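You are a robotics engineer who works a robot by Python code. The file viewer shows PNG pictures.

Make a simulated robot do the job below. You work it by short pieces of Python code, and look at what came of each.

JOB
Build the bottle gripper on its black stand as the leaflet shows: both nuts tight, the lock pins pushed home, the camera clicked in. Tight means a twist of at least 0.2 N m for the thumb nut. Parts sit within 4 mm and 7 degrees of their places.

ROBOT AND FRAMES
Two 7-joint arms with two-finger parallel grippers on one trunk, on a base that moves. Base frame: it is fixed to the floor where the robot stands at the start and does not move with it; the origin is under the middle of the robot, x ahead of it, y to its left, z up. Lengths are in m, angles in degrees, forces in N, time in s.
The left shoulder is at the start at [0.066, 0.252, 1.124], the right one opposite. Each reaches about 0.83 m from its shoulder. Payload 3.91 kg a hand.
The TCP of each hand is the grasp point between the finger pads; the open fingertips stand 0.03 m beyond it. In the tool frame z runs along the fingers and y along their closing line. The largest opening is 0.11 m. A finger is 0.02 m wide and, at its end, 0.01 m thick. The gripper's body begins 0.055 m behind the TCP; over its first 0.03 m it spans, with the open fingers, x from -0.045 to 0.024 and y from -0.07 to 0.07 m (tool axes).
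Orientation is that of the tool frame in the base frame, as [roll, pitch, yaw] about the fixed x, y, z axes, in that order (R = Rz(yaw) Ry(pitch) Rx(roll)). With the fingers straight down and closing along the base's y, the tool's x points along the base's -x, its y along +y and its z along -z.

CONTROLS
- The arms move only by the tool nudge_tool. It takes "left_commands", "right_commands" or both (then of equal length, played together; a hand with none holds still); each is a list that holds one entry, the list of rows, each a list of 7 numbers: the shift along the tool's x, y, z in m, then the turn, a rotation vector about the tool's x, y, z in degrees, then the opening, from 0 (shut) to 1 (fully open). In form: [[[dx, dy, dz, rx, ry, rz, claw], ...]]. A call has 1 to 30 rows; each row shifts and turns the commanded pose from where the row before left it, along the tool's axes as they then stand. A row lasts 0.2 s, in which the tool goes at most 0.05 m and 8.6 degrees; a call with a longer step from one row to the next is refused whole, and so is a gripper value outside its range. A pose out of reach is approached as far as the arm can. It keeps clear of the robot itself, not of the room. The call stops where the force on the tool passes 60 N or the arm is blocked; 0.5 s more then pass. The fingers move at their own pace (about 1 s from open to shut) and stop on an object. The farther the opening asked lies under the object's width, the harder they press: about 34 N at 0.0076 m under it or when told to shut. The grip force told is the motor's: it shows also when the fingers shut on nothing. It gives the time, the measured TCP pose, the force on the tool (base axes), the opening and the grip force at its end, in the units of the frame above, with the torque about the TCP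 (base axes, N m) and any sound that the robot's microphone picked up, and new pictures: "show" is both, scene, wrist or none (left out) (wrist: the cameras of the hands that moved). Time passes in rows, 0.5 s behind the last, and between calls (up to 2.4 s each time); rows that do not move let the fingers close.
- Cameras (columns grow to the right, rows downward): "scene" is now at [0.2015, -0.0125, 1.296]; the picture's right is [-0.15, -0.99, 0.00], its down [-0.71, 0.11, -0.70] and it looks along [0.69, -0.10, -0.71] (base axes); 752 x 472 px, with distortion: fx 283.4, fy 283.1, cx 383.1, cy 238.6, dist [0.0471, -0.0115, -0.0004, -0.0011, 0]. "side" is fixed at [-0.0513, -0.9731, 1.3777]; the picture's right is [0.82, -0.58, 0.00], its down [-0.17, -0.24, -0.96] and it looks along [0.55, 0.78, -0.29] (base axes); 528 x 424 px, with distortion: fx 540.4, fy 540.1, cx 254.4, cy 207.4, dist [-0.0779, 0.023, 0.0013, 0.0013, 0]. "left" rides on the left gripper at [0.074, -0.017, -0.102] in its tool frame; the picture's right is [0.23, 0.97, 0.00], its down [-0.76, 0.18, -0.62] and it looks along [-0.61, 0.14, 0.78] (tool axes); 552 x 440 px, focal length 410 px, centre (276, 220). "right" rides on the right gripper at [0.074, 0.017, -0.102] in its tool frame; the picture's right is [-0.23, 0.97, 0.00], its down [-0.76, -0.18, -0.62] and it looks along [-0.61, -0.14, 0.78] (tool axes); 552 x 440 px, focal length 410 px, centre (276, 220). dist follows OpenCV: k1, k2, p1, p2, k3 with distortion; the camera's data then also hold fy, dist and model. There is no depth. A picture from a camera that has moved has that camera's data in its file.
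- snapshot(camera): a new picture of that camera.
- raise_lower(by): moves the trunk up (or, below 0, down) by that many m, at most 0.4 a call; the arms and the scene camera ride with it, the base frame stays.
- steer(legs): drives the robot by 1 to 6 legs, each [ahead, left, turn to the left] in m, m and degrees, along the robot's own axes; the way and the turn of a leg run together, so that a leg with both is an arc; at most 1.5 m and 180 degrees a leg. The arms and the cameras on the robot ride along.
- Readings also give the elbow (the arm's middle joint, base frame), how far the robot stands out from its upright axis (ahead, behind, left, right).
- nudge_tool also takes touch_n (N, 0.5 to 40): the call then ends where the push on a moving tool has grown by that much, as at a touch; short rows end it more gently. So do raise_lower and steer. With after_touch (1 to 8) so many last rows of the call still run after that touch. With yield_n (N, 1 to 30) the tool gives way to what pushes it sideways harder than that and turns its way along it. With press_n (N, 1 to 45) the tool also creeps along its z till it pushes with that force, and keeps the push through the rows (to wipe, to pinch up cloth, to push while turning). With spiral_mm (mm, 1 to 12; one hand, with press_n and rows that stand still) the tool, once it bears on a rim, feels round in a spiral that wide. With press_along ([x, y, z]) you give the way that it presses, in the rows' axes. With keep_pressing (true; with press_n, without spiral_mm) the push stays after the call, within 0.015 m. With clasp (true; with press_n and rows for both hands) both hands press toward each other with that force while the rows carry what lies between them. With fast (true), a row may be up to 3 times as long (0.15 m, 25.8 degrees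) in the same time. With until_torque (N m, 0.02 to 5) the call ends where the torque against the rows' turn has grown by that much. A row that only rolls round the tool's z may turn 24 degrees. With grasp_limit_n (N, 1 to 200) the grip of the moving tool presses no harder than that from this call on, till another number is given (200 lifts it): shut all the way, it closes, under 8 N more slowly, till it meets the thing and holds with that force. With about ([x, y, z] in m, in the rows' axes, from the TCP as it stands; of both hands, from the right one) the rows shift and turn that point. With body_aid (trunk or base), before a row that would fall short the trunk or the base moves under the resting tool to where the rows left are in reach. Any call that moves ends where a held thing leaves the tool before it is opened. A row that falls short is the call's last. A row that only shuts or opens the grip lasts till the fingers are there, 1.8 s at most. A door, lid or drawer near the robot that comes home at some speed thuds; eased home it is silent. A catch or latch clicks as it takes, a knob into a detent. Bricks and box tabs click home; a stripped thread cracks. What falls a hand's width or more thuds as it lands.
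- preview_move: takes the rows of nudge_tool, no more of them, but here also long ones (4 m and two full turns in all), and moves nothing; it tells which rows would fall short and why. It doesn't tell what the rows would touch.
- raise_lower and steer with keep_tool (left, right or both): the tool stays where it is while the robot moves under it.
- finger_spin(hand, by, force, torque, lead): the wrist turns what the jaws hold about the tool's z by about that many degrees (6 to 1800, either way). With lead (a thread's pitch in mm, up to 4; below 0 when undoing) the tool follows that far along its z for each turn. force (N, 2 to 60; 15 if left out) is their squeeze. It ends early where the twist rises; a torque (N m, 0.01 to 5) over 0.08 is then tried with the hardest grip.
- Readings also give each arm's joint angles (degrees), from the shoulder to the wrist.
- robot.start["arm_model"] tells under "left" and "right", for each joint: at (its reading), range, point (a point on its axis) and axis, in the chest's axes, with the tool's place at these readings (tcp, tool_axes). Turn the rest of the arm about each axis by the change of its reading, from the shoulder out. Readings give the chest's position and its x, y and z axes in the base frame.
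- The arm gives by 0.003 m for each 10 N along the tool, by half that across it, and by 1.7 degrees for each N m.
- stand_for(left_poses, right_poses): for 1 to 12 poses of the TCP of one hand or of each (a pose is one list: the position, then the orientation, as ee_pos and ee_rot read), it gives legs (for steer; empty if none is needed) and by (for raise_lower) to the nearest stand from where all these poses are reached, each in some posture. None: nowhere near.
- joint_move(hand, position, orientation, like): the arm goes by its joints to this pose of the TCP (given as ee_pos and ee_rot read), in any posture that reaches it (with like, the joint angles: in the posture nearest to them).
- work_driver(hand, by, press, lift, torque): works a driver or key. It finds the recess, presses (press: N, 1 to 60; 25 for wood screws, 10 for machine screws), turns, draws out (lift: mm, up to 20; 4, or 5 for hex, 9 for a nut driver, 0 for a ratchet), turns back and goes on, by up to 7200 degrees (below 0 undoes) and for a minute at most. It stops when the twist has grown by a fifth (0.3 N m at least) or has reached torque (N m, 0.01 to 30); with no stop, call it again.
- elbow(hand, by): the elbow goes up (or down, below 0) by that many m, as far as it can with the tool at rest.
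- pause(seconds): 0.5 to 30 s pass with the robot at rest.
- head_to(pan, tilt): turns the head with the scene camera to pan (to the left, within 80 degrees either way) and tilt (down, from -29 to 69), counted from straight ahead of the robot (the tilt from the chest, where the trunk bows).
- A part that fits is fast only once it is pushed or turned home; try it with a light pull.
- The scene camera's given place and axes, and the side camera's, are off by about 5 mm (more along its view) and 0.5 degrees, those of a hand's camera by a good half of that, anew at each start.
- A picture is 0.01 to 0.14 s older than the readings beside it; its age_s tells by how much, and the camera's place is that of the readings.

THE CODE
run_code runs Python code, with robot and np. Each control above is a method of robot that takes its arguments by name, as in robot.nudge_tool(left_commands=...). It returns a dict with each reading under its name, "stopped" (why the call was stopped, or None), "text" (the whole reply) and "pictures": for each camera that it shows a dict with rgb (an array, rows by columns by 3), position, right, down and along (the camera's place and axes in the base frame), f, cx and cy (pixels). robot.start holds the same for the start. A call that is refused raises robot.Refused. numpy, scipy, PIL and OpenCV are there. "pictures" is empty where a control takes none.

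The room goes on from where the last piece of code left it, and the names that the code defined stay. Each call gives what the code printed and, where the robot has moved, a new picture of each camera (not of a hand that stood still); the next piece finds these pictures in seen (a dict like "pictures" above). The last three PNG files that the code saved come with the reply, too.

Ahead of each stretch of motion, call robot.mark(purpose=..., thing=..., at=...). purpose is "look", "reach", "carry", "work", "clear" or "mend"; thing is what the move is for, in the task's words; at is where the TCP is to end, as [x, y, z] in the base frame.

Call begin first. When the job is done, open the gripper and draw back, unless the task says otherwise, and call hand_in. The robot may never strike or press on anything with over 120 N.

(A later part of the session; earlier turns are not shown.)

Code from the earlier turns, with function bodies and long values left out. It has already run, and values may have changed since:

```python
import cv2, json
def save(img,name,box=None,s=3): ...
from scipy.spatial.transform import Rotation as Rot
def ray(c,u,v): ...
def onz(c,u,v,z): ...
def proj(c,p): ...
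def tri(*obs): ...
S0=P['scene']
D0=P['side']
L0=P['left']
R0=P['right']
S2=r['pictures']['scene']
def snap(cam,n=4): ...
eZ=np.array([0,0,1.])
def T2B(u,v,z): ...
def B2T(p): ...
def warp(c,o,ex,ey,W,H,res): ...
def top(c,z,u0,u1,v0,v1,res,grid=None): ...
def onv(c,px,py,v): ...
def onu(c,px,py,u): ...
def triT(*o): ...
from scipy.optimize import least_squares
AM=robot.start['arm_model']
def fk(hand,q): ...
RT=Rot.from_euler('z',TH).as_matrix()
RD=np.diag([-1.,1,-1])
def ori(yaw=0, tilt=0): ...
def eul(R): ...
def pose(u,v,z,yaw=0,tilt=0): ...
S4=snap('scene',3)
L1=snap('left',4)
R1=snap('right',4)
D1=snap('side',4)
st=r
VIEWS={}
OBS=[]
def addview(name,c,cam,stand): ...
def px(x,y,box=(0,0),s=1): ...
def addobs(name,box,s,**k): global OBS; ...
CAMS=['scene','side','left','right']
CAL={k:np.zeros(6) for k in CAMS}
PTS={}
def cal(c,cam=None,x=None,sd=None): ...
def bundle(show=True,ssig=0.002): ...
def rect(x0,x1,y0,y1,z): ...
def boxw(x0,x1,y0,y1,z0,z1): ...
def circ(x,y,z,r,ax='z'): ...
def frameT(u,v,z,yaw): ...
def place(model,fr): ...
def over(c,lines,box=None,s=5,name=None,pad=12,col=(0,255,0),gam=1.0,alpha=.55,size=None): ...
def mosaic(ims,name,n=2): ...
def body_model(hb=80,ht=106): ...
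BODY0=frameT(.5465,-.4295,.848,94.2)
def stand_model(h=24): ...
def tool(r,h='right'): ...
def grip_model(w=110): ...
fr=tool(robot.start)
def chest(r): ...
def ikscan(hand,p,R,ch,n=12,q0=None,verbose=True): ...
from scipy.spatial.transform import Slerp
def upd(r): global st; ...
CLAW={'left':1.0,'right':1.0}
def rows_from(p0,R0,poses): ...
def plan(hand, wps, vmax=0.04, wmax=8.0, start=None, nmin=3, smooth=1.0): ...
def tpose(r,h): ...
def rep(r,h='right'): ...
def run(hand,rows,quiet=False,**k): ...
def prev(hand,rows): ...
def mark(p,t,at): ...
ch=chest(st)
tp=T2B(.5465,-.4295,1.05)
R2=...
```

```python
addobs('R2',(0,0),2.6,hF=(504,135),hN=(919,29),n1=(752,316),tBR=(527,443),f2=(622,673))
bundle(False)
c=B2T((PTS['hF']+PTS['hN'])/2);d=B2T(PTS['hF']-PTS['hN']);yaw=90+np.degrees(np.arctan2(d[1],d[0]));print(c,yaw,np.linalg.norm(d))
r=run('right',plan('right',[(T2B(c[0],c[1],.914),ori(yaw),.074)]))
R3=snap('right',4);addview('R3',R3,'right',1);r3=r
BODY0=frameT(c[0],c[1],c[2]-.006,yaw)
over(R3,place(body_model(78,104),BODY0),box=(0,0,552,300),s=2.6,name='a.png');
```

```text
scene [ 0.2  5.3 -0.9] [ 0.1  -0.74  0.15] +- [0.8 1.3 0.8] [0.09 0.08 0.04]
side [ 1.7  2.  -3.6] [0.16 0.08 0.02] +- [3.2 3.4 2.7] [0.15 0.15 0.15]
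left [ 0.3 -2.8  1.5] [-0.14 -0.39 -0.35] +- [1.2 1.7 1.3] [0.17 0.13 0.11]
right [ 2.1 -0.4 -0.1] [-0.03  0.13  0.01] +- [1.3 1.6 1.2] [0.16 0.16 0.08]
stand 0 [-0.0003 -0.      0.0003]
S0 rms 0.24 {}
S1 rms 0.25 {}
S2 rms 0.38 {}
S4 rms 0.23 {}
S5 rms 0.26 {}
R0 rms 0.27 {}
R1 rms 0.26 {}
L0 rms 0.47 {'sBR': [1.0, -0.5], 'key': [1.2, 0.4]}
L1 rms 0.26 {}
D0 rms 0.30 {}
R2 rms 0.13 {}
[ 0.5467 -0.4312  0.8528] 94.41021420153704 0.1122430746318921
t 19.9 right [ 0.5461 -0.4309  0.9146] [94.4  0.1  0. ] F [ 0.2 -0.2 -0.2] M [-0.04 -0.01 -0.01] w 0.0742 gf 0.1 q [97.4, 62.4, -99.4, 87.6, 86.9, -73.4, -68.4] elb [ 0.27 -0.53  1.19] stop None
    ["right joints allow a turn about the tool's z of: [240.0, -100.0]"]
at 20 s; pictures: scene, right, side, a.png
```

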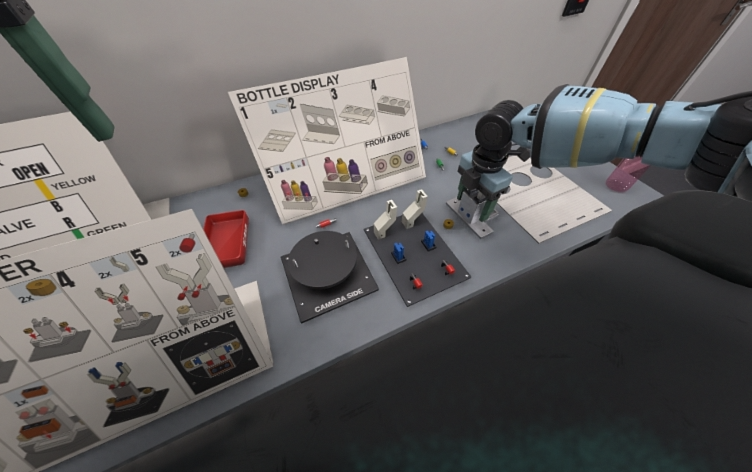

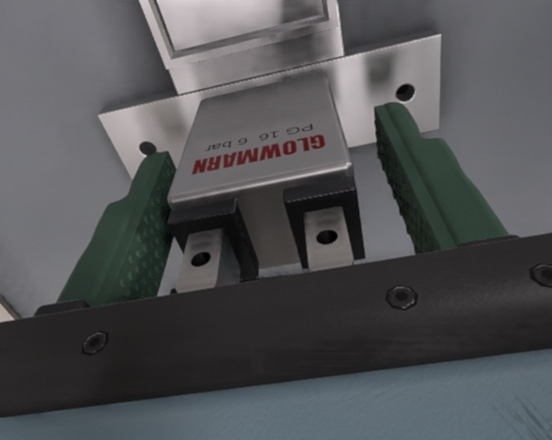

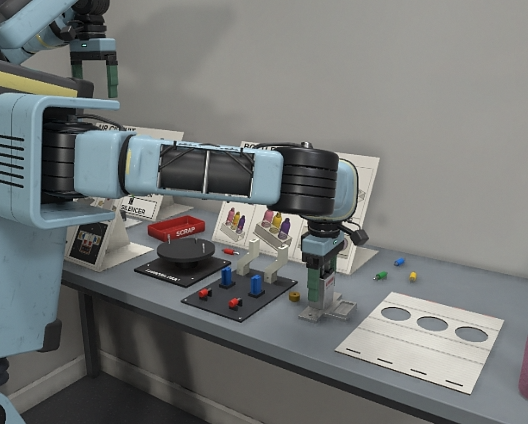

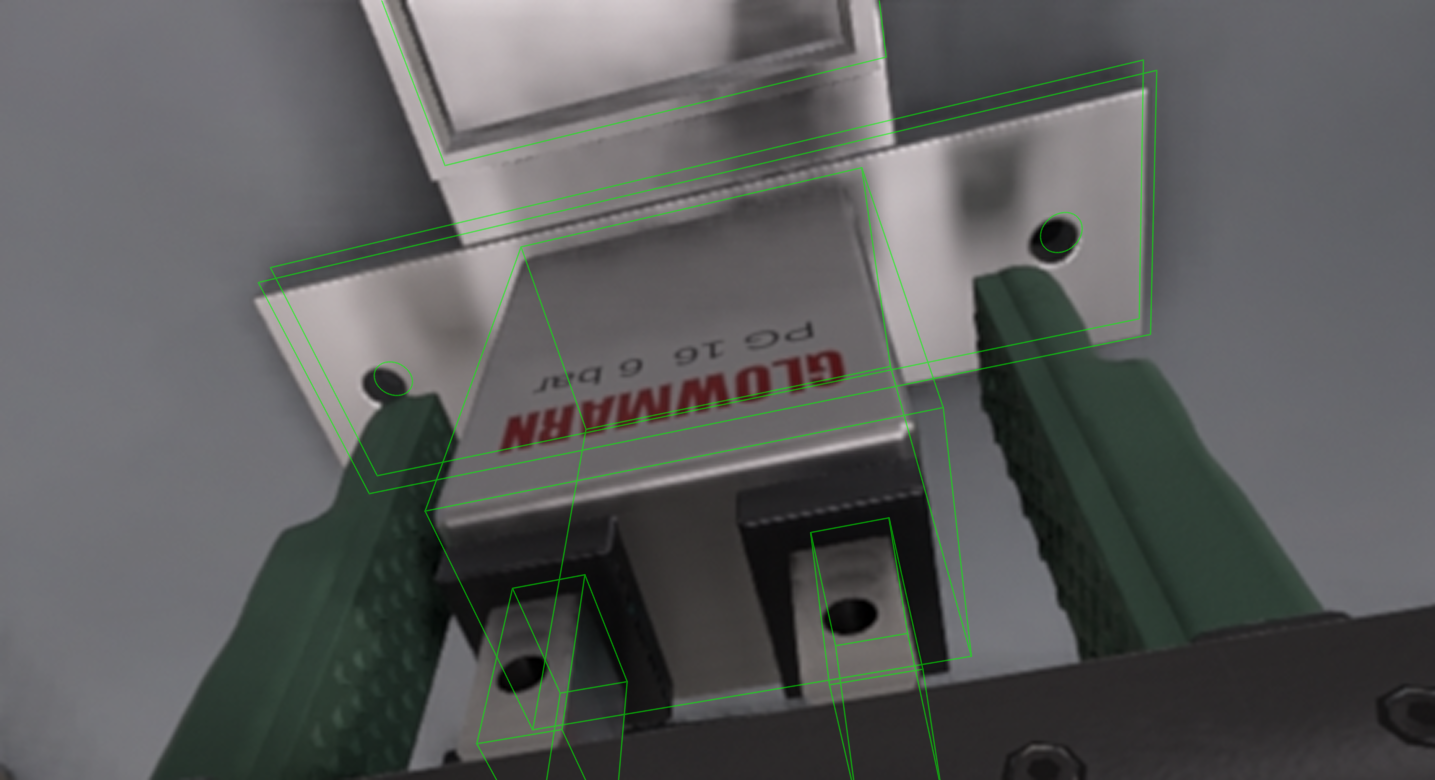

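```python
addobs('R3',(0,0),2.6,hF=(386,386),hN=(1054,241),flA=(254,299),flB=(1147,89),flC=(1140,336),jA=(741,524),jB=(921,488),jC=(608,553))
addobs('R2',(0,0),2.6,flA=(428,75),flC=(979,96),flD=(485,216))
addobs('R1',(90,0),3.5,flB=(108,225),flC=(202,193),flD=(356,510),flA=(275,533))
addobs('R0',(240,0),4,flB=(206,750),flC=(299,694),flD=(507,941))
bundle(False)
def grip(hand,w,**k): return run(hand,[[0,0,0,0,0,0,w/0.11]],**k)
r=grip('right',0.0,grasp_limit_n=35)
rg=r
mark('carry','gripper body',T2B(.551,-.0505,.961))
rows=plan('right',[(T2B(.546,-.425,1.05),None),(T2B(.55,-.16,1.05),ori(8)),(T2B(.551,-.085,1.005),ori(1.15))])
if 0.045<r['right_grip_width']<0.056:
    r=run('right',rows)
    R4=snap('right',4);addview('R4',R4,'right',1);r4=r
    STD=frameT(.551,-.0505,.893,1.15)
    over(R4,place(stand_model(27),STD),box=(0,0,552,300),s=2.6,name='a.png');
```

```text
scene [-0.1  5.9 -1.2] [ 0.18 -0.57  0.24] +- [0.8 1.3 0.8] [0.08 0.08 0.04]
side [-0.7  2.1 -4.7] [ 0.15  0.23 -0.04] +- [3.1 3.4 2.6] [0.15 0.14 0.14]
left [-0.1 -2.8  1.4] [-0.18 -0.52 -0.25] +- [1.2 1.7 1.3] [0.17 0.13 0.1 ]
right [ 5.8 -3.8 -2. ] [-0.4  -0.4   0.01] +- [0.9 1.2 1.2] [0.09 0.11 0.07]
stand 0 [-0.0001 -0.0006  0.0008]
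S0 rms 0.28 {}
S1 rms 0.27 {}
S2 rms 0.40 {}
S4 rms 0.23 {}
S5 rms 0.26 {}
R0 rms 0.30 {}
R1 rms 0.32 {}
L0 rms 0.48 {'key': [1.3, 0.3]}
L1 rms 0.31 {}
D0 rms 0.29 {}
R2 rms 0.32 {}
R3 rms 0.24 {}
t 20.9 right [ 0.5462 -0.4308  0.9147] [94.5 -0.   0. ] F [-0.7  0.1 -0.6] M [ 0.1  -0.22  0.05] w 0.0518 gf 34.3 q [97.4, 62.4, -99.3, 87.6, 86.8, -73.4, -68.4] elb [ 0.27 -0.53  1.19] stop None
    ['left_mean force: [0.12, 0.06, -0.07]', 'right_mean force: [0.07, 0.01, 0.09]', "right joints allow a turn about the tool's z of: [240.0, -100.0]"]
t 25.2 right [ 0.5501 -0.0843  1.0032] [ 1.3 -0.1  0. ] F [ 0.9 -1.3 -4.5] M [-0.04 -0.02  0.02] w 0.0518 gf 33.8 q [106.6, 23.4, -96.8, 91.5, 90.7, -83.6, 66.9] elb [ 0.41 -0.36  1.23] stop None
    ["right joints allow a turn about the tool's z of: [100.0, -230.0]"]
at 25 s; pictures: scene, right, side, a.png
```

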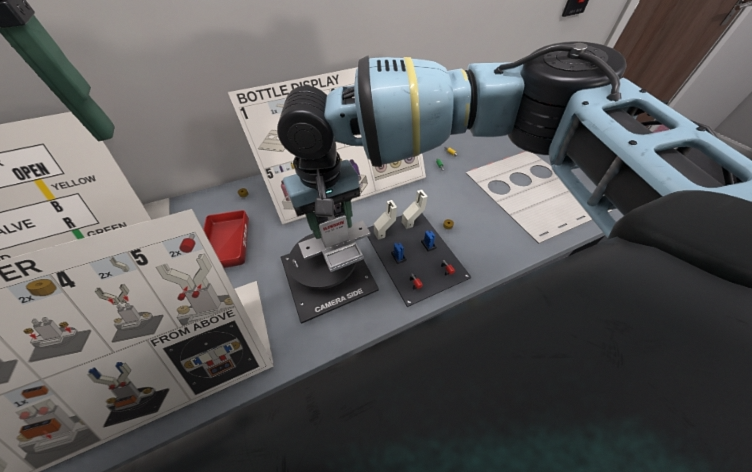

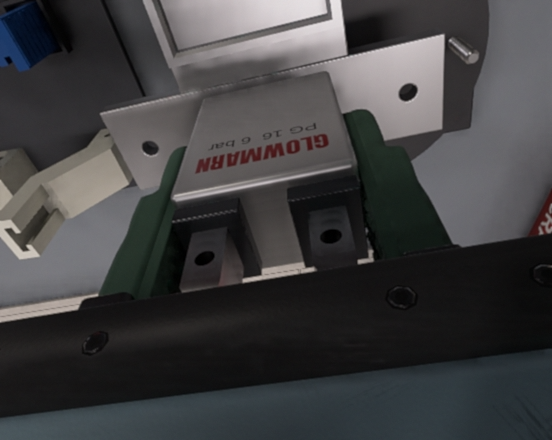

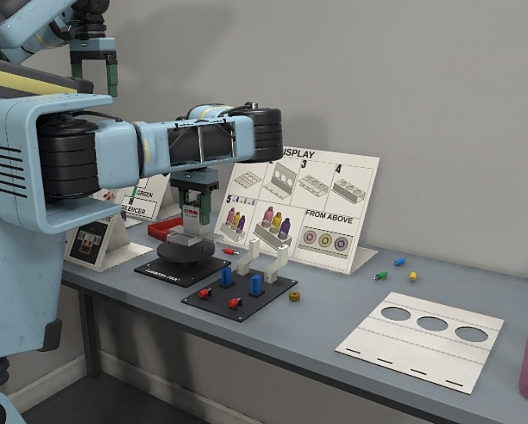

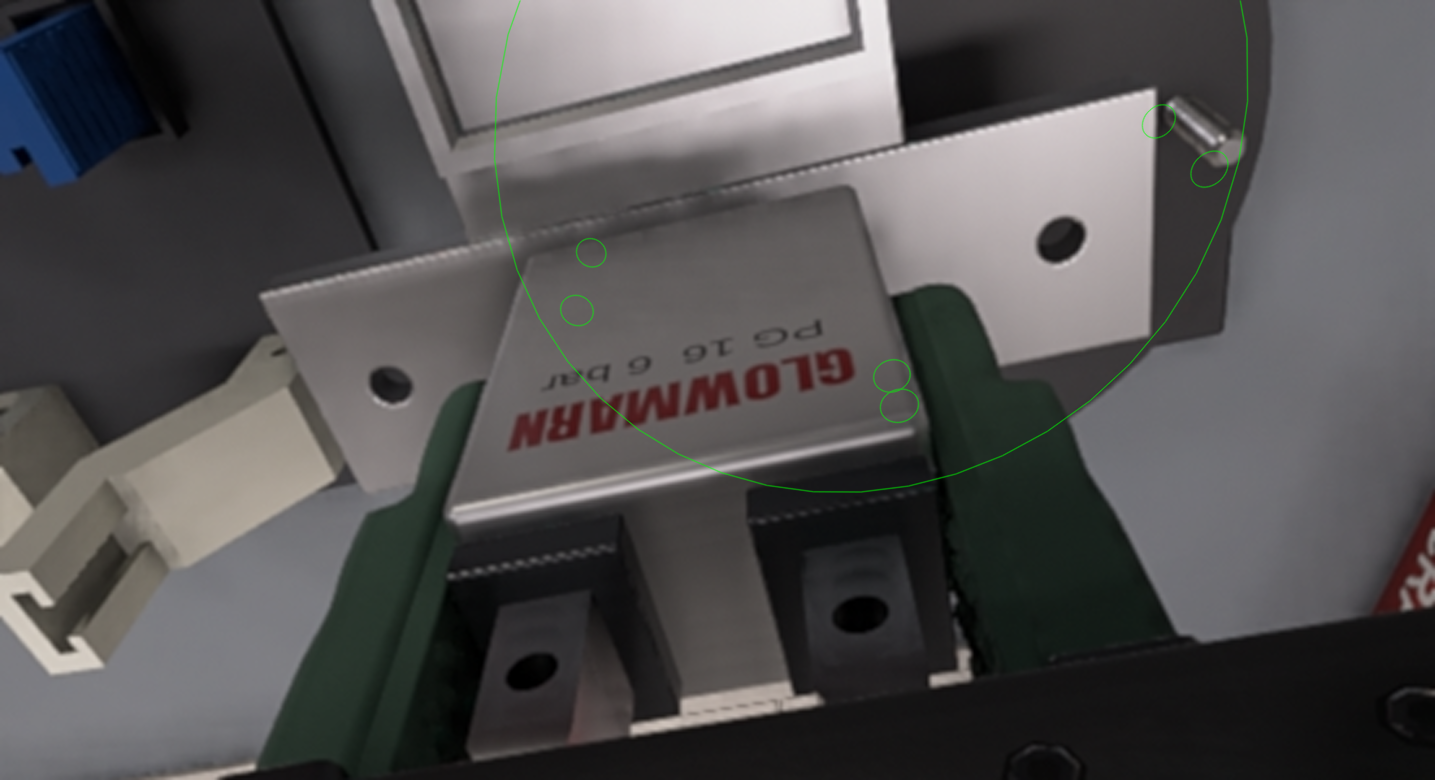

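```python
def crop(c,box,s,gam=1.0,grid=10):
    im=np.asarray(c['rgb']).astype(np.uint8)[box[1]:box[3],box[0]:box[2]]
    if gam!=1: im=(255*(im/255.)**gam).astype(np.uint8)
    return cv2.resize(im,None,fx=s,fy=s,interpolation=cv2.INTER_CUBIC)
mosaic([crop(R2,(90,145,170,225),6,.6),crop(R2,(400,80,480,160),6,.6),crop(R3,(125,125,205,205),6,.5),crop(R3,(350,80,430,160),6,.5),crop(R4,(420,10,500,90),6,.7),crop(R4,(420,80,500,160),6,.7)],'a.png',3)
mosaic([crop(R2,(74,323,114,363),10,.5),crop(R2,(382,277,422,317),10,.5),crop(R2,(512,255,552,295),10,.5),crop(D1,(150,225,190,265),10),crop(D1,(185,232,225,272),10),crop(R1,(380,55,420,95),10),crop(R1,(475,30,515,70),10),crop(L0,(175,120,215,160),10),crop(L0,(280,108,320,148),10),crop(S0,(217,260,257,300),10),crop(S0,(283,235,323,275),10),crop(S2,(104,385,144,425),10)],'b.png',4)
```

```text
at 25 s; pictures: a.png, b.png
```

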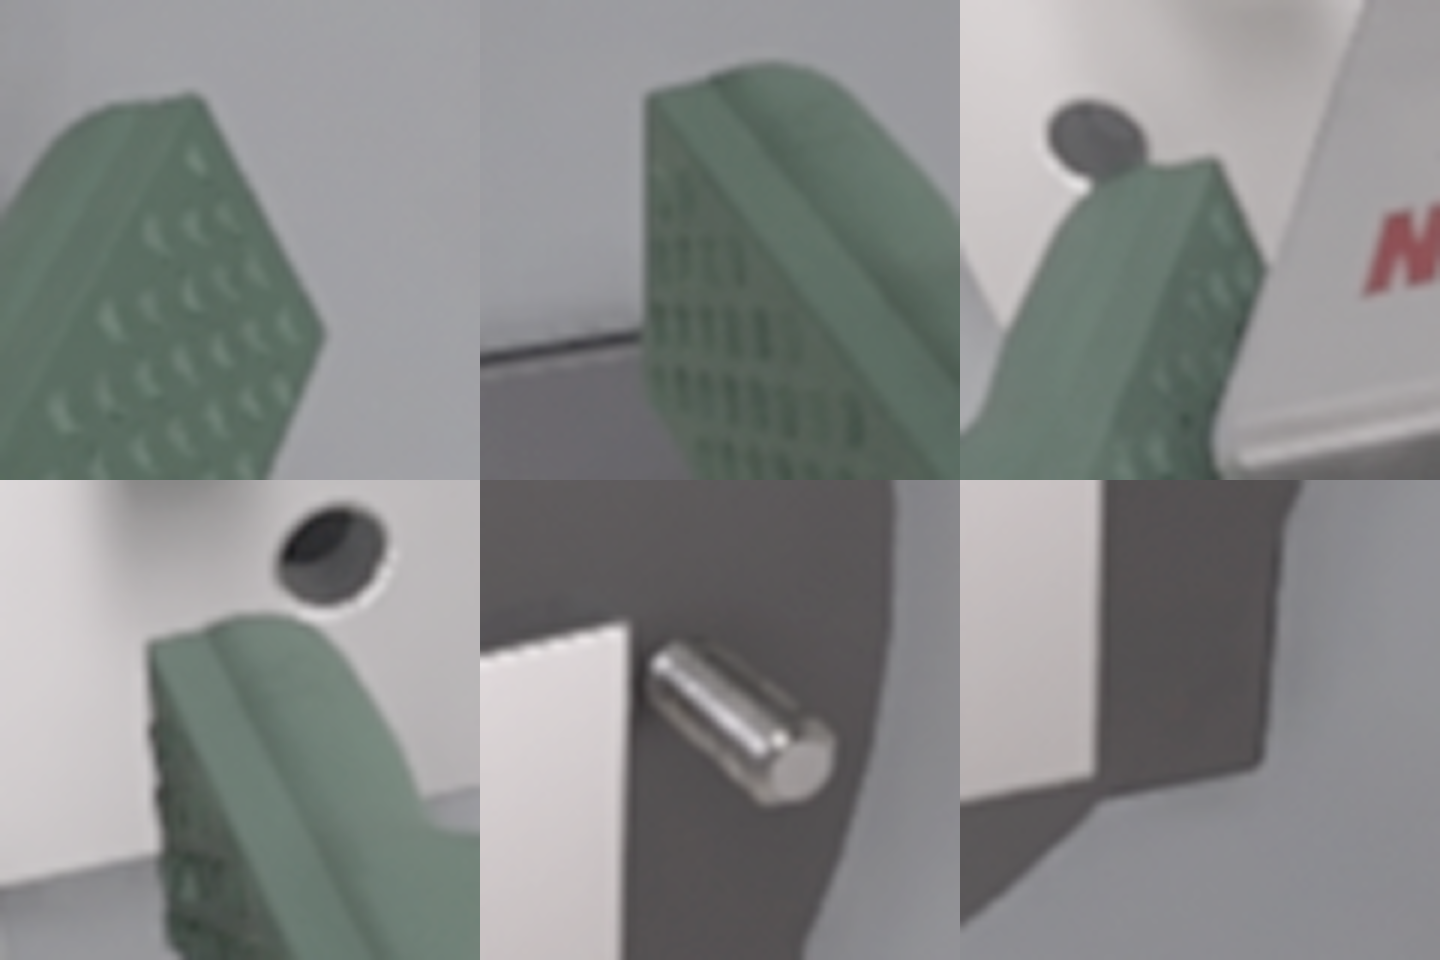

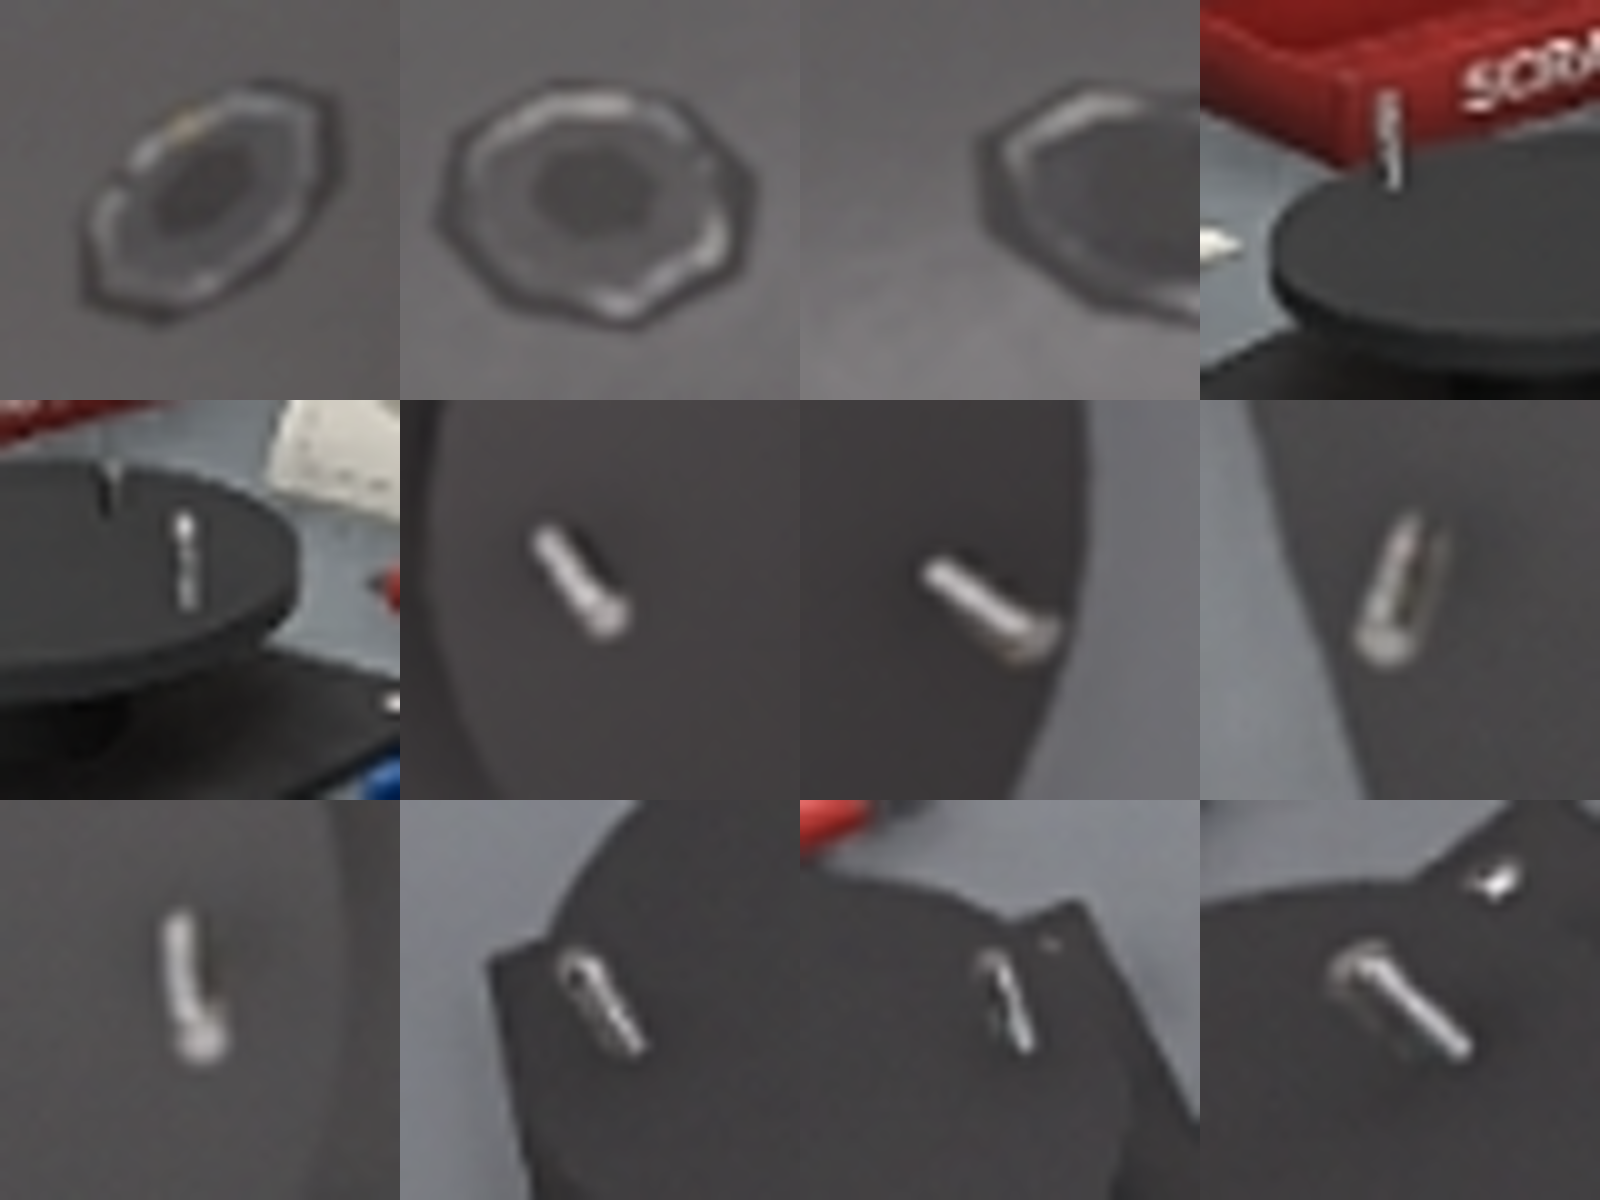

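```python
addobs('R4',(420,10),6,stL=(321,286));addobs('R4',(420,80),6,sBL=(303,288));addobs('R4',(0,0),2.6,f1=(40,622))
addobs('D0',(150,225),10,stL=(186,92));addobs('D0',(185,232),10,stR=(182,113))
addobs('R1',(380,55),10,stR=(209,216));addobs('R1',(475,30),10,stL=(234,238))
addobs('L0',(175,120),10,stR=(186,245));addobs('L0',(280,108),10,stL=(204,240))
addobs('S0',(217,260),10,stL=(176,163));addobs('S0',(283,235),10,stR=(190,160));addobs('S2',(104,385),10,stR=(155,160))
def intool(c,fr):
    p,R=fr;d=dict(c);d.update(position=R.T@(np.asarray(c['position'])-p),right=R.T@c['right'],down=R.T@c['down'],along=R.T@c['along']);return d
for c,r_,h in ((R0,robot.start,'right'),(R3,r3,'right'),(R4,r4,'right'),(L0,robot.start,'left')):
    d=intool(c,tool(r_,h));print(d['position'],d['right'],d['down'],d['along'])
print(r4['right_ee_pos'],r4['right_ee_rot'],R4['position'],seen['right']['position'] if 'right' in seen else None)
```

```text
[ 0.0738  0.0163 -0.1031] [-0.2271  0.9739  0.0032] [-0.7614 -0.1755 -0.6241] [-0.6072 -0.1442  0.7813]
[ 0.0732  0.0142 -0.102 ] [-0.2259  0.9741 -0.0035] [-0.763  -0.1792 -0.6211] [-0.6056 -0.1377  0.7839]
[ 0.0731  0.0175 -0.1009] [-0.2286  0.9735 -0.0012] [-0.7606 -0.1794 -0.624 ] [-0.6077 -0.1418  0.7814]
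[ 0.0749 -0.0168 -0.1021] [ 0.2272  0.9738 -0.001 ] [-0.761   0.1769 -0.6242] [-0.6076  0.1426  0.7813]
[0.5459, 0.108, 1.0032] [180.0, -0.1, -158.8] [0.4716 0.0979 1.1042] [0.4716 0.0979 1.1042]
at 25 s; pictures: none, as the robot has not moved
```

```python
def fkw(r,h):
    cp,cR=chest(r);t,Q,_=fk(h,r[h+'_joint angles']);return cp+cR@t,cR@Q
for c,r_,h in ((R0,robot.start,'right'),(R3,r3,'right'),(R4,r4,'right'),(L0,robot.start,'left')):
    d=intool(c,fkw(r_,h));print('fk',d['position'],d['right'],d['along'],'fk-tcp',B2T(fkw(r_,h)[0]-tool(r_,h)[0]))
TOOLP={'R0':tool(robot.start),'R3':tool(r3),'R4':tool(r4),'L0':tool(robot.start,'left'),
 'R1':(np.array([0.478,-0.075,1.3113]),Rot.from_euler('xyz',[-180,-0.2,-160],degrees=True).as_matrix()),
 'L1':(np.array([0.3906,0.2959,1.2948]),Rot.from_euler('xyz',[-179.9,0,-159.8],degrees=True).as_matrix()),
 'R2':(T2B(.5468,-.4306,1.0495),ori(94.0,0.2))}
for k in TOOLP:
    d=intool(VIEWS[k],TOOLP[k]);print(k,d['position'],d['right'],d['along'])
NOM={}
for h,sg in(('right',1),('left',-1)):
    M=np.array([[-0.228*sg,0.9737,0],[-0.761,-0.178*sg,-0.624],[-0.6075,-0.1423*sg,0.7815]]).T;U,_,Vt=np.linalg.svd(M);NOM[h]=(np.array([.074,.017*sg,-.102]),U@Vt)
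def fromtool(c,fr):
    p,R=fr;t,M=NOM[c['cam']];d=dict(c);M=R@M;d.update(position=p+R@t,right=M[:,0],down=M[:,1],along=M[:,2]);return d
print('--- given');bundle(False);print(B2T(PTS['stL']),B2T(PTS['stR']))
V0=dict(VIEWS)
for k in TOOLP: VIEWS[k]=fromtool(V0[k],TOOLP[k])
print('--- from tcp');bundle(False);print(B2T(PTS['stL']),B2T(PTS['stR']))
```

```text
fk [ 0.0745  0.0175 -0.1025] [-0.2277  0.9737  0.0005] [-0.6072 -0.1425  0.7817] fk-tcp [ 0.0002 -0.0016  0.0006]
fk [ 0.0731  0.0159 -0.1025] [-0.2266  0.974  -0.0005] [-0.6062 -0.1408  0.7829] fk-tcp [ 0.0013 -0.     -0.0006]
fk [ 0.0748  0.0179 -0.102 ] [-0.2268  0.9739 -0.0012] [-0.6062 -0.1405  0.7829] fk-tcp [ 0.002  -0.0005 -0.001 ]
fk [ 0.0745 -0.0164 -0.1019] [ 0.2283  0.9735 -0.0002] [-0.6064  0.1425  0.7822] fk-tcp [-0.0004 -0.0003  0.0003]
R0 [ 0.0738  0.0163 -0.1031] [-0.2271  0.9739  0.0032] [-0.6072 -0.1442  0.7813]
R3 [ 0.0732  0.0142 -0.102 ] [-0.2259  0.9741 -0.0035] [-0.6056 -0.1377  0.7839]
R4 [ 0.0731  0.0175 -0.1009] [-0.2286  0.9735 -0.0012] [-0.6077 -0.1418  0.7814]
L0 [ 0.0749 -0.0168 -0.1021] [ 0.2272  0.9738 -0.001 ] [-0.6076  0.1426  0.7813]
R1 [ 0.0734  0.0169 -0.1008] [-0.2264  0.9741 -0.0008] [-0.6091 -0.141   0.7805]
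L1 [ 0.0754 -0.0159 -0.1041] [ 0.2252  0.9743 -0.0009] [-0.6069  0.141   0.7822]
R2 [ 0.073   0.0177 -0.1031] [-0.2256  0.9742  0.0006] [-0.6066 -0.141   0.7825]
--- given
scene [ 0.   6.2 -1.2] [ 0.2  -0.77  0.12] +- [0.8 1.3 0.8] [0.08 0.07 0.03]
side [ 3.   2.3 -2.8] [ 0.19  0.   -0.07] +- [3.1 3.4 2.4] [0.15 0.14 0.13]
left [ 0.8 -3.8  1.3] [-0.21 -0.39 -0.4 ] +- [1.1 1.6 1.2] [0.16 0.12 0.1 ]
right [ 1.9 -0.5 -0.1] [-0.11  0.23 -0.22] +- [0.5 0.9 1.1] [0.05 0.06 0.06]
stand 0 [ 0.0002 -0.0003  0.0011]
S0 rms 0.29 {}
S1 rms 0.27 {}
S2 rms 0.35 {}
S4 rms 0.25 {}
S5 rms 0.28 {}
R0 rms 0.41 {}
R1 rms 0.53 {'f2': [0.0, -1.3], 'flD': [-0.1, -1.2], 'stL': [1.4, -0.7]}
L0 rms 0.40 {'key': [1.0, 0.3]}
L1 rms 0.26 {}
D0 rms 0.29 {}
R2 rms 0.81 {'hN': [-1.2, 1.4], 'flA': [-1.3, 0.2], 'flC': [-1.3, 1.3]}
R3 rms 0.56 {}
R4 rms 0.31 {}
[0.549  0.0062 0.9204] [ 0.5516 -0.1063  0.9199]
--- from tcp
scene [-1.   3.8 -1.4] [ 0.06 -0.73  0.08] +- [0.8 1.3 0.8] [0.08 0.07 0.03]
side [ 1.8 -0.3 -1. ] [ 0.1   0.08 -0.07] +- [3.  3.4 2.5] [0.15 0.14 0.13]
left [ 1.9 -1.8  0.5] [-0.12 -0.4  -0.34] +- [1.1 1.5 1.2] [0.15 0.13 0.1 ]
right [0.7 0.6 1.9] [-0.09  0.38 -0.  ] +- [0.5 0.9 1.1] [0.05 0.06 0.06]
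stand 0 [-0.0002 -0.0011  0.0012]
S0 rms 0.28 {}
S1 rms 0.28 {}
S2 rms 0.37 {}
S4 rms 0.23 {}
S5 rms 0.29 {}
R0 rms 0.45 {}
R1 rms 0.34 {}
L0 rms 0.48 {'key': [1.4, 0.6]}
L1 rms 0.30 {}
D0 rms 0.31 {}
R2 rms 0.58 {'hF': [1.1, 0.6], 'hN': [1.2, 0.6]}
R3 rms 0.35 {}
R4 rms 0.29 {}
[0.5509 0.0057 0.9191] [ 0.5525 -0.1066  0.9204]
at 25 s; pictures: none, as the robot has not moved
```

```python
from scipy.sparse import lil_matrix
FOBS=[('right',1,-1,110.3,px(201,90,(90,145),6)),('right',-1,-1,110.3,px(329,333,(90,145),6)),('right',1,1,110.3,px(164,96,(400,80),6)),('right',-1,1,110.3,px(164,405,(400,80),6)),
      ('right',1,-1,74.2,px(258,155,(125,125),6)),('right',-1,-1,74.2,px(308,265,(125,125),6)),('right',1,1,74.2,px(147,162,(350,80),6))]
SOBS=[('right',-1,px(208,200,(74,323),10)),('right',1,px(197,202,(382,277),10))]
FOBS+=[('left',1,-1,110,px(298,232,(0,0),2.5)),('left',1,1,110,px(1080,403,(0,0),2.5)),('left',-1,1,110,px(1027,502,(0,0),2.5))]
SOBS+=[('left',-1,px(340,755,(0,0),2.5)),('left',1,px(1162,880,(0,0),2.5))]
def toolcam(h,x=None):
    t,M=NOM[h];return cal(dict(position=t,right=M[:,0],down=M[:,1],along=M[:,2],f=410.4,cx=276.,cy=220.,cam=h),x=x)
def fproj(c,p):
    p=np.atleast_2d(p)-c['position'];zc=p@c['along'];x=p@c['right']/zc;y=p@c['down']/zc
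    if 'dist' in c:
        k1,k2,p1,p2,k3=c['dist'];r2=x*x+y*y;k=1+k1*r2+k2*r2**2
        x,y=x*k+2*p1*x*y+p2*(r2+2*x*x),y*k+p1*(r2+2*y*y)+2*p2*x*y
    return np.stack([c['f']*x+c['cx'],c.get('fy',c['f'])*y+c['cy']],1)
def shifted(c,e,piv):
    Q=Rot.from_rotvec(e[3:]).as_matrix();d=dict(c)
    d.update(position=piv+Q@(c['position']-piv)+e[:3],right=Q@c['right'],down=Q@c['down'],along=Q@c['along']);return d
VERR={};GEO=np.array([10,30,0,21.5,23,-62.])/1000
def bundle(show=()):
    global GEO
    names=sorted({o[1] for o in OBS if sum(p[1]==o[1] for p in OBS)>=2})
    X0=[PTS[n] if n in PTS else tri(*[(cal(VIEWS[o[0]]),*o[2]) for o in OBS if o[1]==n])[0] for n in names]
    by={v:([names.index(o[1]) for o in OBS if o[0]==v and o[1] in names],np.array([o[2] for o in OBS if o[0]==v and o[1] in names])) for v in VIEWS}
    by={k:v for k,v in by.items() if len(v[0])};vs=list(by);nv=len(vs);o3=30+6*nv
    def res(x,det=False):
        C={k:x[6*i:6*i+6] for i,k in enumerate(CAMS)};g=x[24:30];X=x[o3:].reshape(-1,3);out=[];D={}
        for j,(v,(ix,uv)) in enumerate(by.items()):
            c=VIEWS[v];ev=x[30+6*j:36+6*j];piv=TOOLP[v][0] if v in TOOLP else c['position']
            e=fproj(shifted(cal(c,x=C[c['cam']]),ev,piv),X[ix])-uv;out+=[e.ravel()/0.4,ev[:3]/0.0007,ev[3:]/np.radians(.12)];D[v]=dict(zip([names[i] for i in ix],e))
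        for k in CAMS:
            f=1 if k in('scene','side') else .6
            out+= [C[k][:3]/(0.004*f),C[k][3:]/(np.radians(.5)*f)]
        tc={h:toolcam(h,C[h]) for h in('left','right')}
        fe=[fproj(tc[h],np.array([sx*g[0],sy*(w/2000+g[2]),g[1]]))[0]-uv for h,sx,sy,w,uv in FOBS]+[fproj(tc[h],np.array([g[3],sy*g[4],g[5]]))[0]-uv for h,sy,uv in SOBS]
        D['fingers']=dict(enumerate(fe));out+=[np.ravel(fe)/0.7,(g*1000-[10,30,0,21.5,23,-62])/[.5,.7,.5,2,3,3]]
        return D if det else np.concatenate(out)
    x0=np.concatenate([CAL[k] for k in CAMS]+[GEO]+[VERR.get(v,np.zeros(6)) for v in vs]+list(X0))
    s=least_squares(res,x0,loss='soft_l1',f_scale=2,x_scale=0.001,max_nfev=8)
    sg=np.sqrt(np.diag(np.linalg.pinv(s.jac.T@s.jac)))
    for i,k in enumerate(CAMS):
        CAL[k]=s.x[6*i:6*i+6];print(k,(CAL[k][:3]*1000).round(1),np.degrees(CAL[k][3:]).round(2),'+-',(sg[6*i:6*i+3]*1000).round(1),np.degrees(sg[6*i+3:6*i+6]).round(2))
    GEO=s.x[24:30];print('geo',GEO*1000)
    for j,v in enumerate(vs): VERR[v]=s.x[30+6*j:36+6*j]
    for n,p in zip(names,s.x[o3:].reshape(-1,3)):
        PTS[n]=p
        if show is True or n in show: print(n,B2T(p).round(4))
    for v,d in res(s.x,True).items():
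        print(v,'rms %.2f'%np.sqrt(np.mean(np.array(list(d.values()))**2)),((B2T(VERR[v][:3])*1000).round(1),np.degrees(B2T(VERR[v][3:])).round(2)) if v in VERR else '',{k:e.round(1).tolist() for k,e in d.items() if np.abs(e).max()>1.0})
bundle(True)
tc=toolcam('right')
ob=np.array([px(391,386,s=2.6),px(1061,240,s=2.6)])
def f(x): return (fproj(tc,np.array([[x[0]+x[3]*56.1,x[1]-56.1,x[2]],[x[0]-x[3]*56.1,x[1]+56.1,x[2]]])/1000)-ob).ravel()
x=least_squares(f,[0,0,61,0]).x;print('holes in tool',x[:3],np.degrees(x[3]))
```

```text
scene [-0.7  3.7 -1.3] [ 0.06 -0.74  0.08] +- [0.8 1.2 1. ] [0.1  0.09 0.09]
side [ 1.8 -0.3 -1. ] [ 0.1   0.08 -0.07] +- [2.7 2.9 2.3] [0.17 0.17 0.17]
left [ 0.3 -0.1  3.9] [-0.06 -0.39 -0.32] +- [0.3 0.7 1. ] [0.13 0.1  0.11]
right [0.4 0.8 0.2] [-0.11  0.38 -0.02] +- [0.3 0.7 1. ] [0.11 0.09 0.08]
geo [  9.4202  31.5943   0.4824  22.9959  25.3213 -61.3373]
cBL [ 0.7009 -0.5287  0.8482]
cBR [ 0.7045 -0.768   0.8474]
cFL [ 0.4076 -0.5326  0.8503]
cFR [ 0.4133 -0.7716  0.8484]
dBL [0.7301 0.0104 0.8464]
dBR [ 0.7308 -0.4094  0.8494]
dTL [0.8772 0.0139 1.1097]
dTR [ 0.8802 -0.4073  1.1111]
f1 [ 0.5895 -0.2307  0.9425]
f2 [ 0.5904 -0.3081  0.943 ]
flA [ 0.6185 -0.4438  0.8545]
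flB [ 0.4792 -0.4549  0.8541]
flC [ 0.4767 -0.4158  0.8545]
flD [ 0.615  -0.4051  0.8533]
gBR [0.3971 0.097  0.8477]
gFoot [0.5861 0.0969 0.8485]
gTR [0.5463 0.0969 1.1107]
hF [ 0.6027 -0.426   0.8552]
hN [ 0.4917 -0.4345  0.8549]
key [ 0.5946 -0.0489  0.9041]
n1 [ 0.5442 -0.3671  0.8616]
n2 [0.8841 0.0833 0.8559]
sBL [0.6255 0.0358 0.851 ]
sBR [ 0.6273 -0.1333  0.8524]
sFL [0.4514 0.0319 0.8518]
sFR [ 0.4543 -0.1362  0.8519]
stL [0.551  0.0061 0.9195]
stR [ 0.5527 -0.1064  0.9205]
tBL [ 0.6231 -0.17    0.8503]
tBR [ 0.6243 -0.3285  0.8503]
tFL [ 0.3939 -0.1744  0.8528]
tFR [ 0.3963 -0.3311  0.8513]
S0 rms 0.23 (array([-0.1,  0.1,  0. ]), array([0.  , 0.01, 0.  ])) {}
S1 rms 0.29 (array([ 0. , -0.2, -0.2]), array([-0.  ,  0.01, -0.  ])) {}
S2 rms 0.36 (array([ 0.2,  0. , -0. ]), array([-0.01, -0.01,  0.  ])) {}
S4 rms 0.25 (array([0.2, 0. , 0. ]), array([-0., -0.,  0.])) {}
S5 rms 0.26 (array([ 0. , -0.1,  0.2]), array([-0., -0.,  0.])) {}
R0 rms 0.35 (array([-0.2, -0.6, -0.3]), array([-0.02,  0.01,  0.  ])) {}
R1 rms 0.31 (array([ 0.2,  0.3, -0.5]), array([ 0.01, -0.01,  0.  ])) {}
L0 rms 0.51 (array([-1.7,  1.3, -0.5]), array([0.03, 0.04, 0.02])) {'key': [1.3, 0.9], 'n2': [0.2, 1.1]}
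L1 rms 0.40 (array([-1.2, -0. , -0.4]), array([-0.01,  0.02, -0.01])) {}
D0 rms 0.30 (array([-0., -0.,  0.]), array([ 0., -0., -0.])) {}
R2 rms 0.25 (array([-0.6,  0.4,  0.1]), array([ 0.01,  0.01, -0.01])) {}
R3 rms 0.14 (array([ 0.1, -0.1, -0.5]), array([-0., -0.,  0.])) {}
R4 rms 0.18 (array([ 0.7,  0.2, -0.3]), array([ 0.01, -0.  ,  0.  ])) {}
fingers rms 4.91  {3: [0.5, -3.3], 5: [10.0, 22.8], 7: [0.5, 1.3], 8: [-0.3, 1.4], 9: [-1.1, 2.3], 10: [-1.2, -2.3], 11: [0.7, -3.0], 12: [0.4, 2.8], 13: [-0.8, 2.7]}
holes in tool [-1.1014 -0.1809 59.851 ] -0.11457140895952629
at 25 s; pictures: none, as the robot has not moved
```

```python
FOBS=[o for i,o in enumerate(FOBS) if i not in(3,5)]
bundle(('stL','stR','hF','hN'))
tc=toolcam('right')
x=least_squares(f,[0,0,61,0]).x;print('holes in tool',x[:3],np.degrees(x[3]))
mosaic([crop(L1,(80,75,160,155),6,.6),crop(L1,(395,145,475,225),6,.6),crop(L1,(116,282,156,322),12,.5),crop(L1,(445,332,485,372),12,.5)],'a.png',2)
```

```text
scene [ 0.2  2.4 -1.4] [-0.01 -0.77  0.12] +- [0.8 1.2 1. ] [0.1  0.09 0.08]
side [ 1.9  0.3 -1.2] [ 0.13  0.08 -0.05] +- [2.7 2.9 2.3] [0.17 0.16 0.17]
left [0.3 0.9 3.9] [ 0.05 -0.4  -0.23] +- [0.3 0.6 1. ] [0.12 0.1  0.09]
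right [ 0.5  0.7 -0.2] [-0.18  0.33 -0.05] +- [0.3 0.6 1. ] [0.11 0.09 0.08]
geo [  9.4061  31.3964   0.4805  22.7499  25.3037 -61.7093]
hF [ 0.603  -0.4264  0.855 ]
hN [ 0.4918 -0.4351  0.8549]
stL [0.5509 0.0058 0.9206]
stR [ 0.5528 -0.1065  0.9209]
S0 rms 0.21 (array([0. , 0.5, 0.2]), array([-0.  ,  0.04,  0.02])) {}
S1 rms 0.26 (array([ 0.4, -0.4, -0.2]), array([ 0.04,  0.05, -0.01])) {}
S2 rms 0.35 (array([ 0.2,  0.3, -0.3]), array([-0.03, -0.01,  0.02])) {'cFL': [-0.3, 1.0]}
S4 rms 0.26 (array([ 0.6, -0. , -0.1]), array([ 0.02,  0.01, -0.02])) {}
S5 rms 0.26 (array([0. , 0. , 0.5]), array([0.01, 0.01, 0.02])) {}
R0 rms 0.28 (array([ 0.1, -0.3, -0.3]), array([-0.07,  0.04,  0.01])) {}
R1 rms 0.25 (array([-0. ,  0.4, -0.5]), array([ 0.06, -0.02, -0.02])) {}
L0 rms 0.45 (array([-1.6,  0.8,  0.1]), array([0.07, 0.01, 0.07])) {'key': [1.2, 0.8]}
L1 rms 0.25 (array([-1. ,  0.1,  0. ]), array([-0.09,  0.02, -0.05])) {}
D0 rms 0.30 (array([-0. , -0.1, -0. ]), array([ 0.01, -0.01, -0.01])) {}
R2 rms 0.19 (array([-0.7, -0.2,  0.4]), array([ 0.  ,  0.02, -0.02])) {}
R3 rms 0.12 (array([ 0.2, -0.5, -0.8]), array([-0.01, -0.01,  0.04])) {}
R4 rms 0.18 (array([ 1. ,  0.2, -0. ]), array([0.05, 0.  , 0.01])) {}
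fingers rms 0.39  {}
holes in tool [-0.9425 -0.2631 59.5098] -0.14189732990689363
at 25 s; pictures: a.png
```

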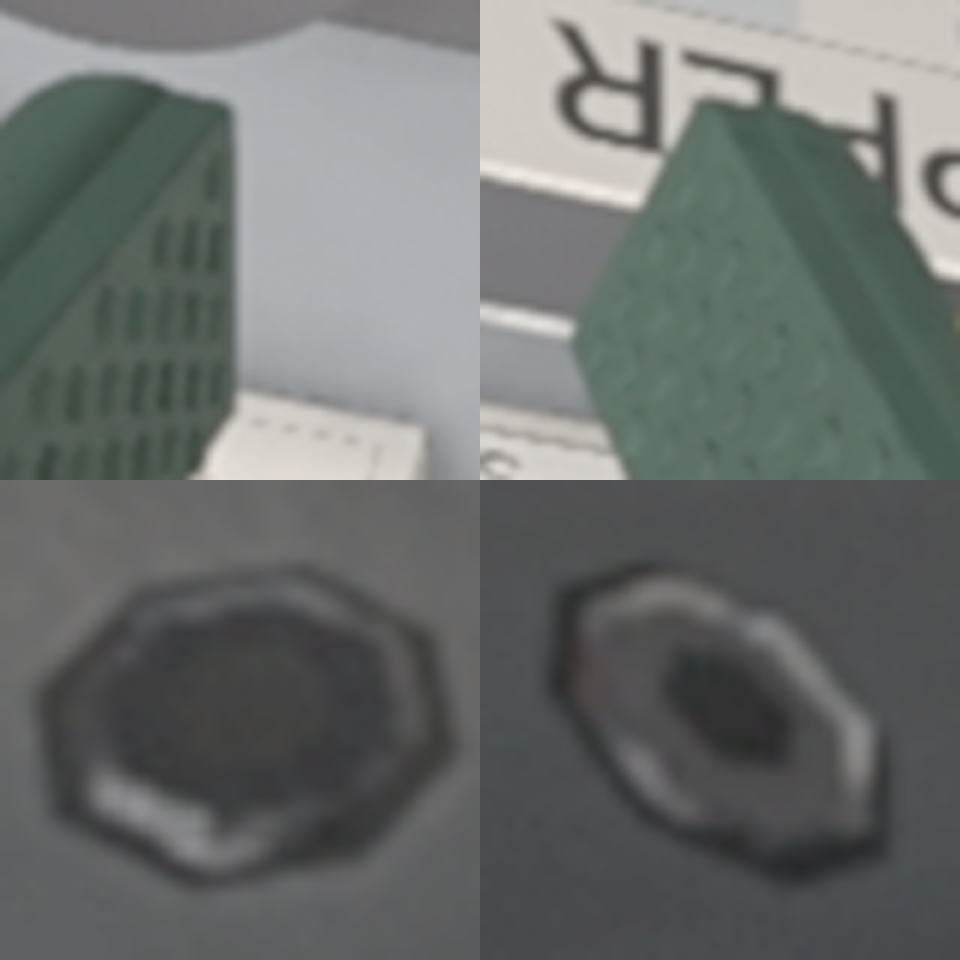

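```python
FOBS=[o for o in FOBS if o[0]=='right']+[('left',1,-1,110,px(235,103,(80,75),6)),('left',-1,-1,110,px(238,408,(80,75),6)),('left',1,1,110,px(222,98,(395,145),6)),('left',-1,1,110,px(90,342,(395,145),6))]
SOBS=[o for o in SOBS if o[0]=='right']+[('left',-1,px(245,243,(116,282),12)),('left',1,px(238,243,(445,332),12))]
def rel(hand,du=0,dv=0,dz=0,dyaw=0,w=None):
    p,R=tool(st,hand);return (p+T2B(du,dv,dz),Rot.from_euler('z',dyaw,degrees=True).as_matrix()@R,w)
def line(hand,d,step=0.002,w=None):
    p,R=tool(st,hand);n=max(1,int(np.ceil(np.linalg.norm(d)/step-1e-6)));c=CLAW[hand] if w is None else w/0.11
    return [[float(x) for x in R.T@d/n]+[0,0,0,c] for _ in range(n)]
r=run('right',plan('right',[rel('right',-.0002,.030,-.004,-.35),rel('right',-.0002,.034,-.012,-.35)],vmax=.02))
r=run('right',line('right',-0.036*eZ,.002),touch_n=6)
```

```text
t 26.4 right [ 0.5518 -0.0507  0.9905] [ 0.8  0.1 -0.1] F [-0.3  0.2 -4.6] M [ 0.01 -0.04  0.01] w 0.0518 gf 33.8 q [105.2, 17.9, -96.7, 87.6, 89.7, -83.3, 69.0] elb [ 0.42 -0.32  1.22] stop None
    ["right joints allow a turn about the tool's z of: [100.0, -240.0]"]
t 30.2 right [ 0.5509 -0.0491  0.9648] [ 0.7 -0.   0.1] F [ 0.2 -0.2 -2.5] M [ 0.13  0.03 -0.02] w 0.0518 gf 34.3 q [102.5, 17.7, -97.5, 86.9, 87.4, -81.3, 68.9] elb [ 0.42 -0.32  1.2 ] stop stopped in row 17 (right hand): the force on the tool changed by as much as was asked; the commanded pose now lies on the row's line, as far along as the tool got
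    ["right joints allow a turn about the tool's z of: [100.0, -240.0]", "stopped in row 17 (right hand): the force on the tool changed by as much as was asked; the commanded pose now lies on the row's line, as far along as the tool got"]
at 30 s; pictures: scene, right, side
```

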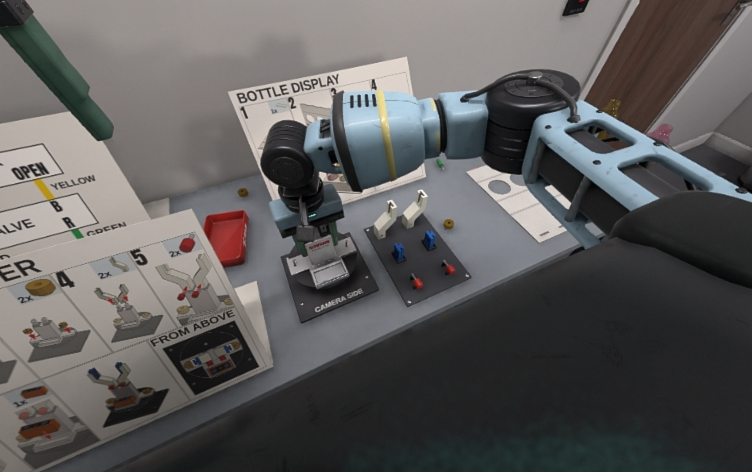

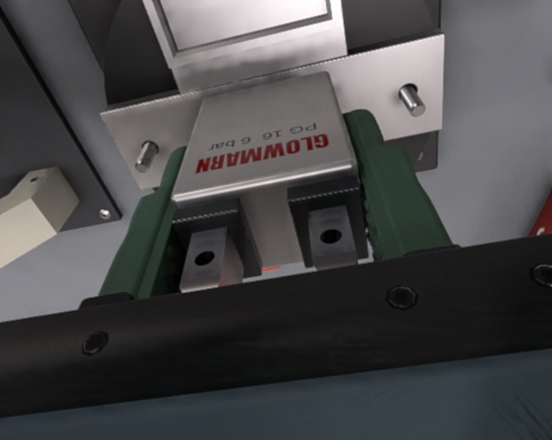

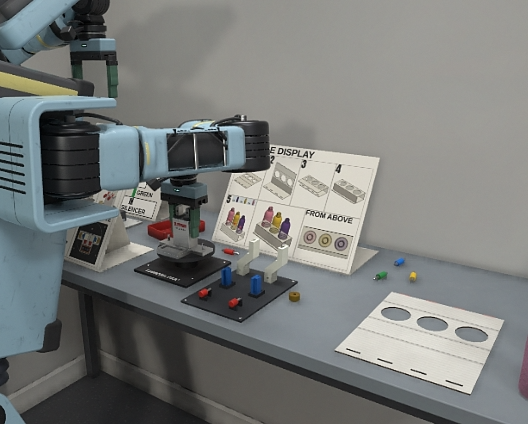

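```python
def hsnap(name,h='right',n=4):
    c=snap(h,n);c['cam']=h;TOOLP[name]=tool(st,h);c=fromtool(c,TOOLP[name]);addview(name,c,h,1);return c
R5=hsnap('R5');D2=snap('side',4);D2['cam']='side';D1['cam']='side'
mosaic([crop(D1,(145,215,235,285),8,.7),crop(D2,(145,215,235,285),8,.7),crop(R5,(110,120,182,176),10,.7),crop(R5,(375,70,447,126),10,.7)],'a.png',2)
save(R5,'b.png',(140,0,400,300),4)
```

```text
at 30 s; pictures: a.png, b.png
```

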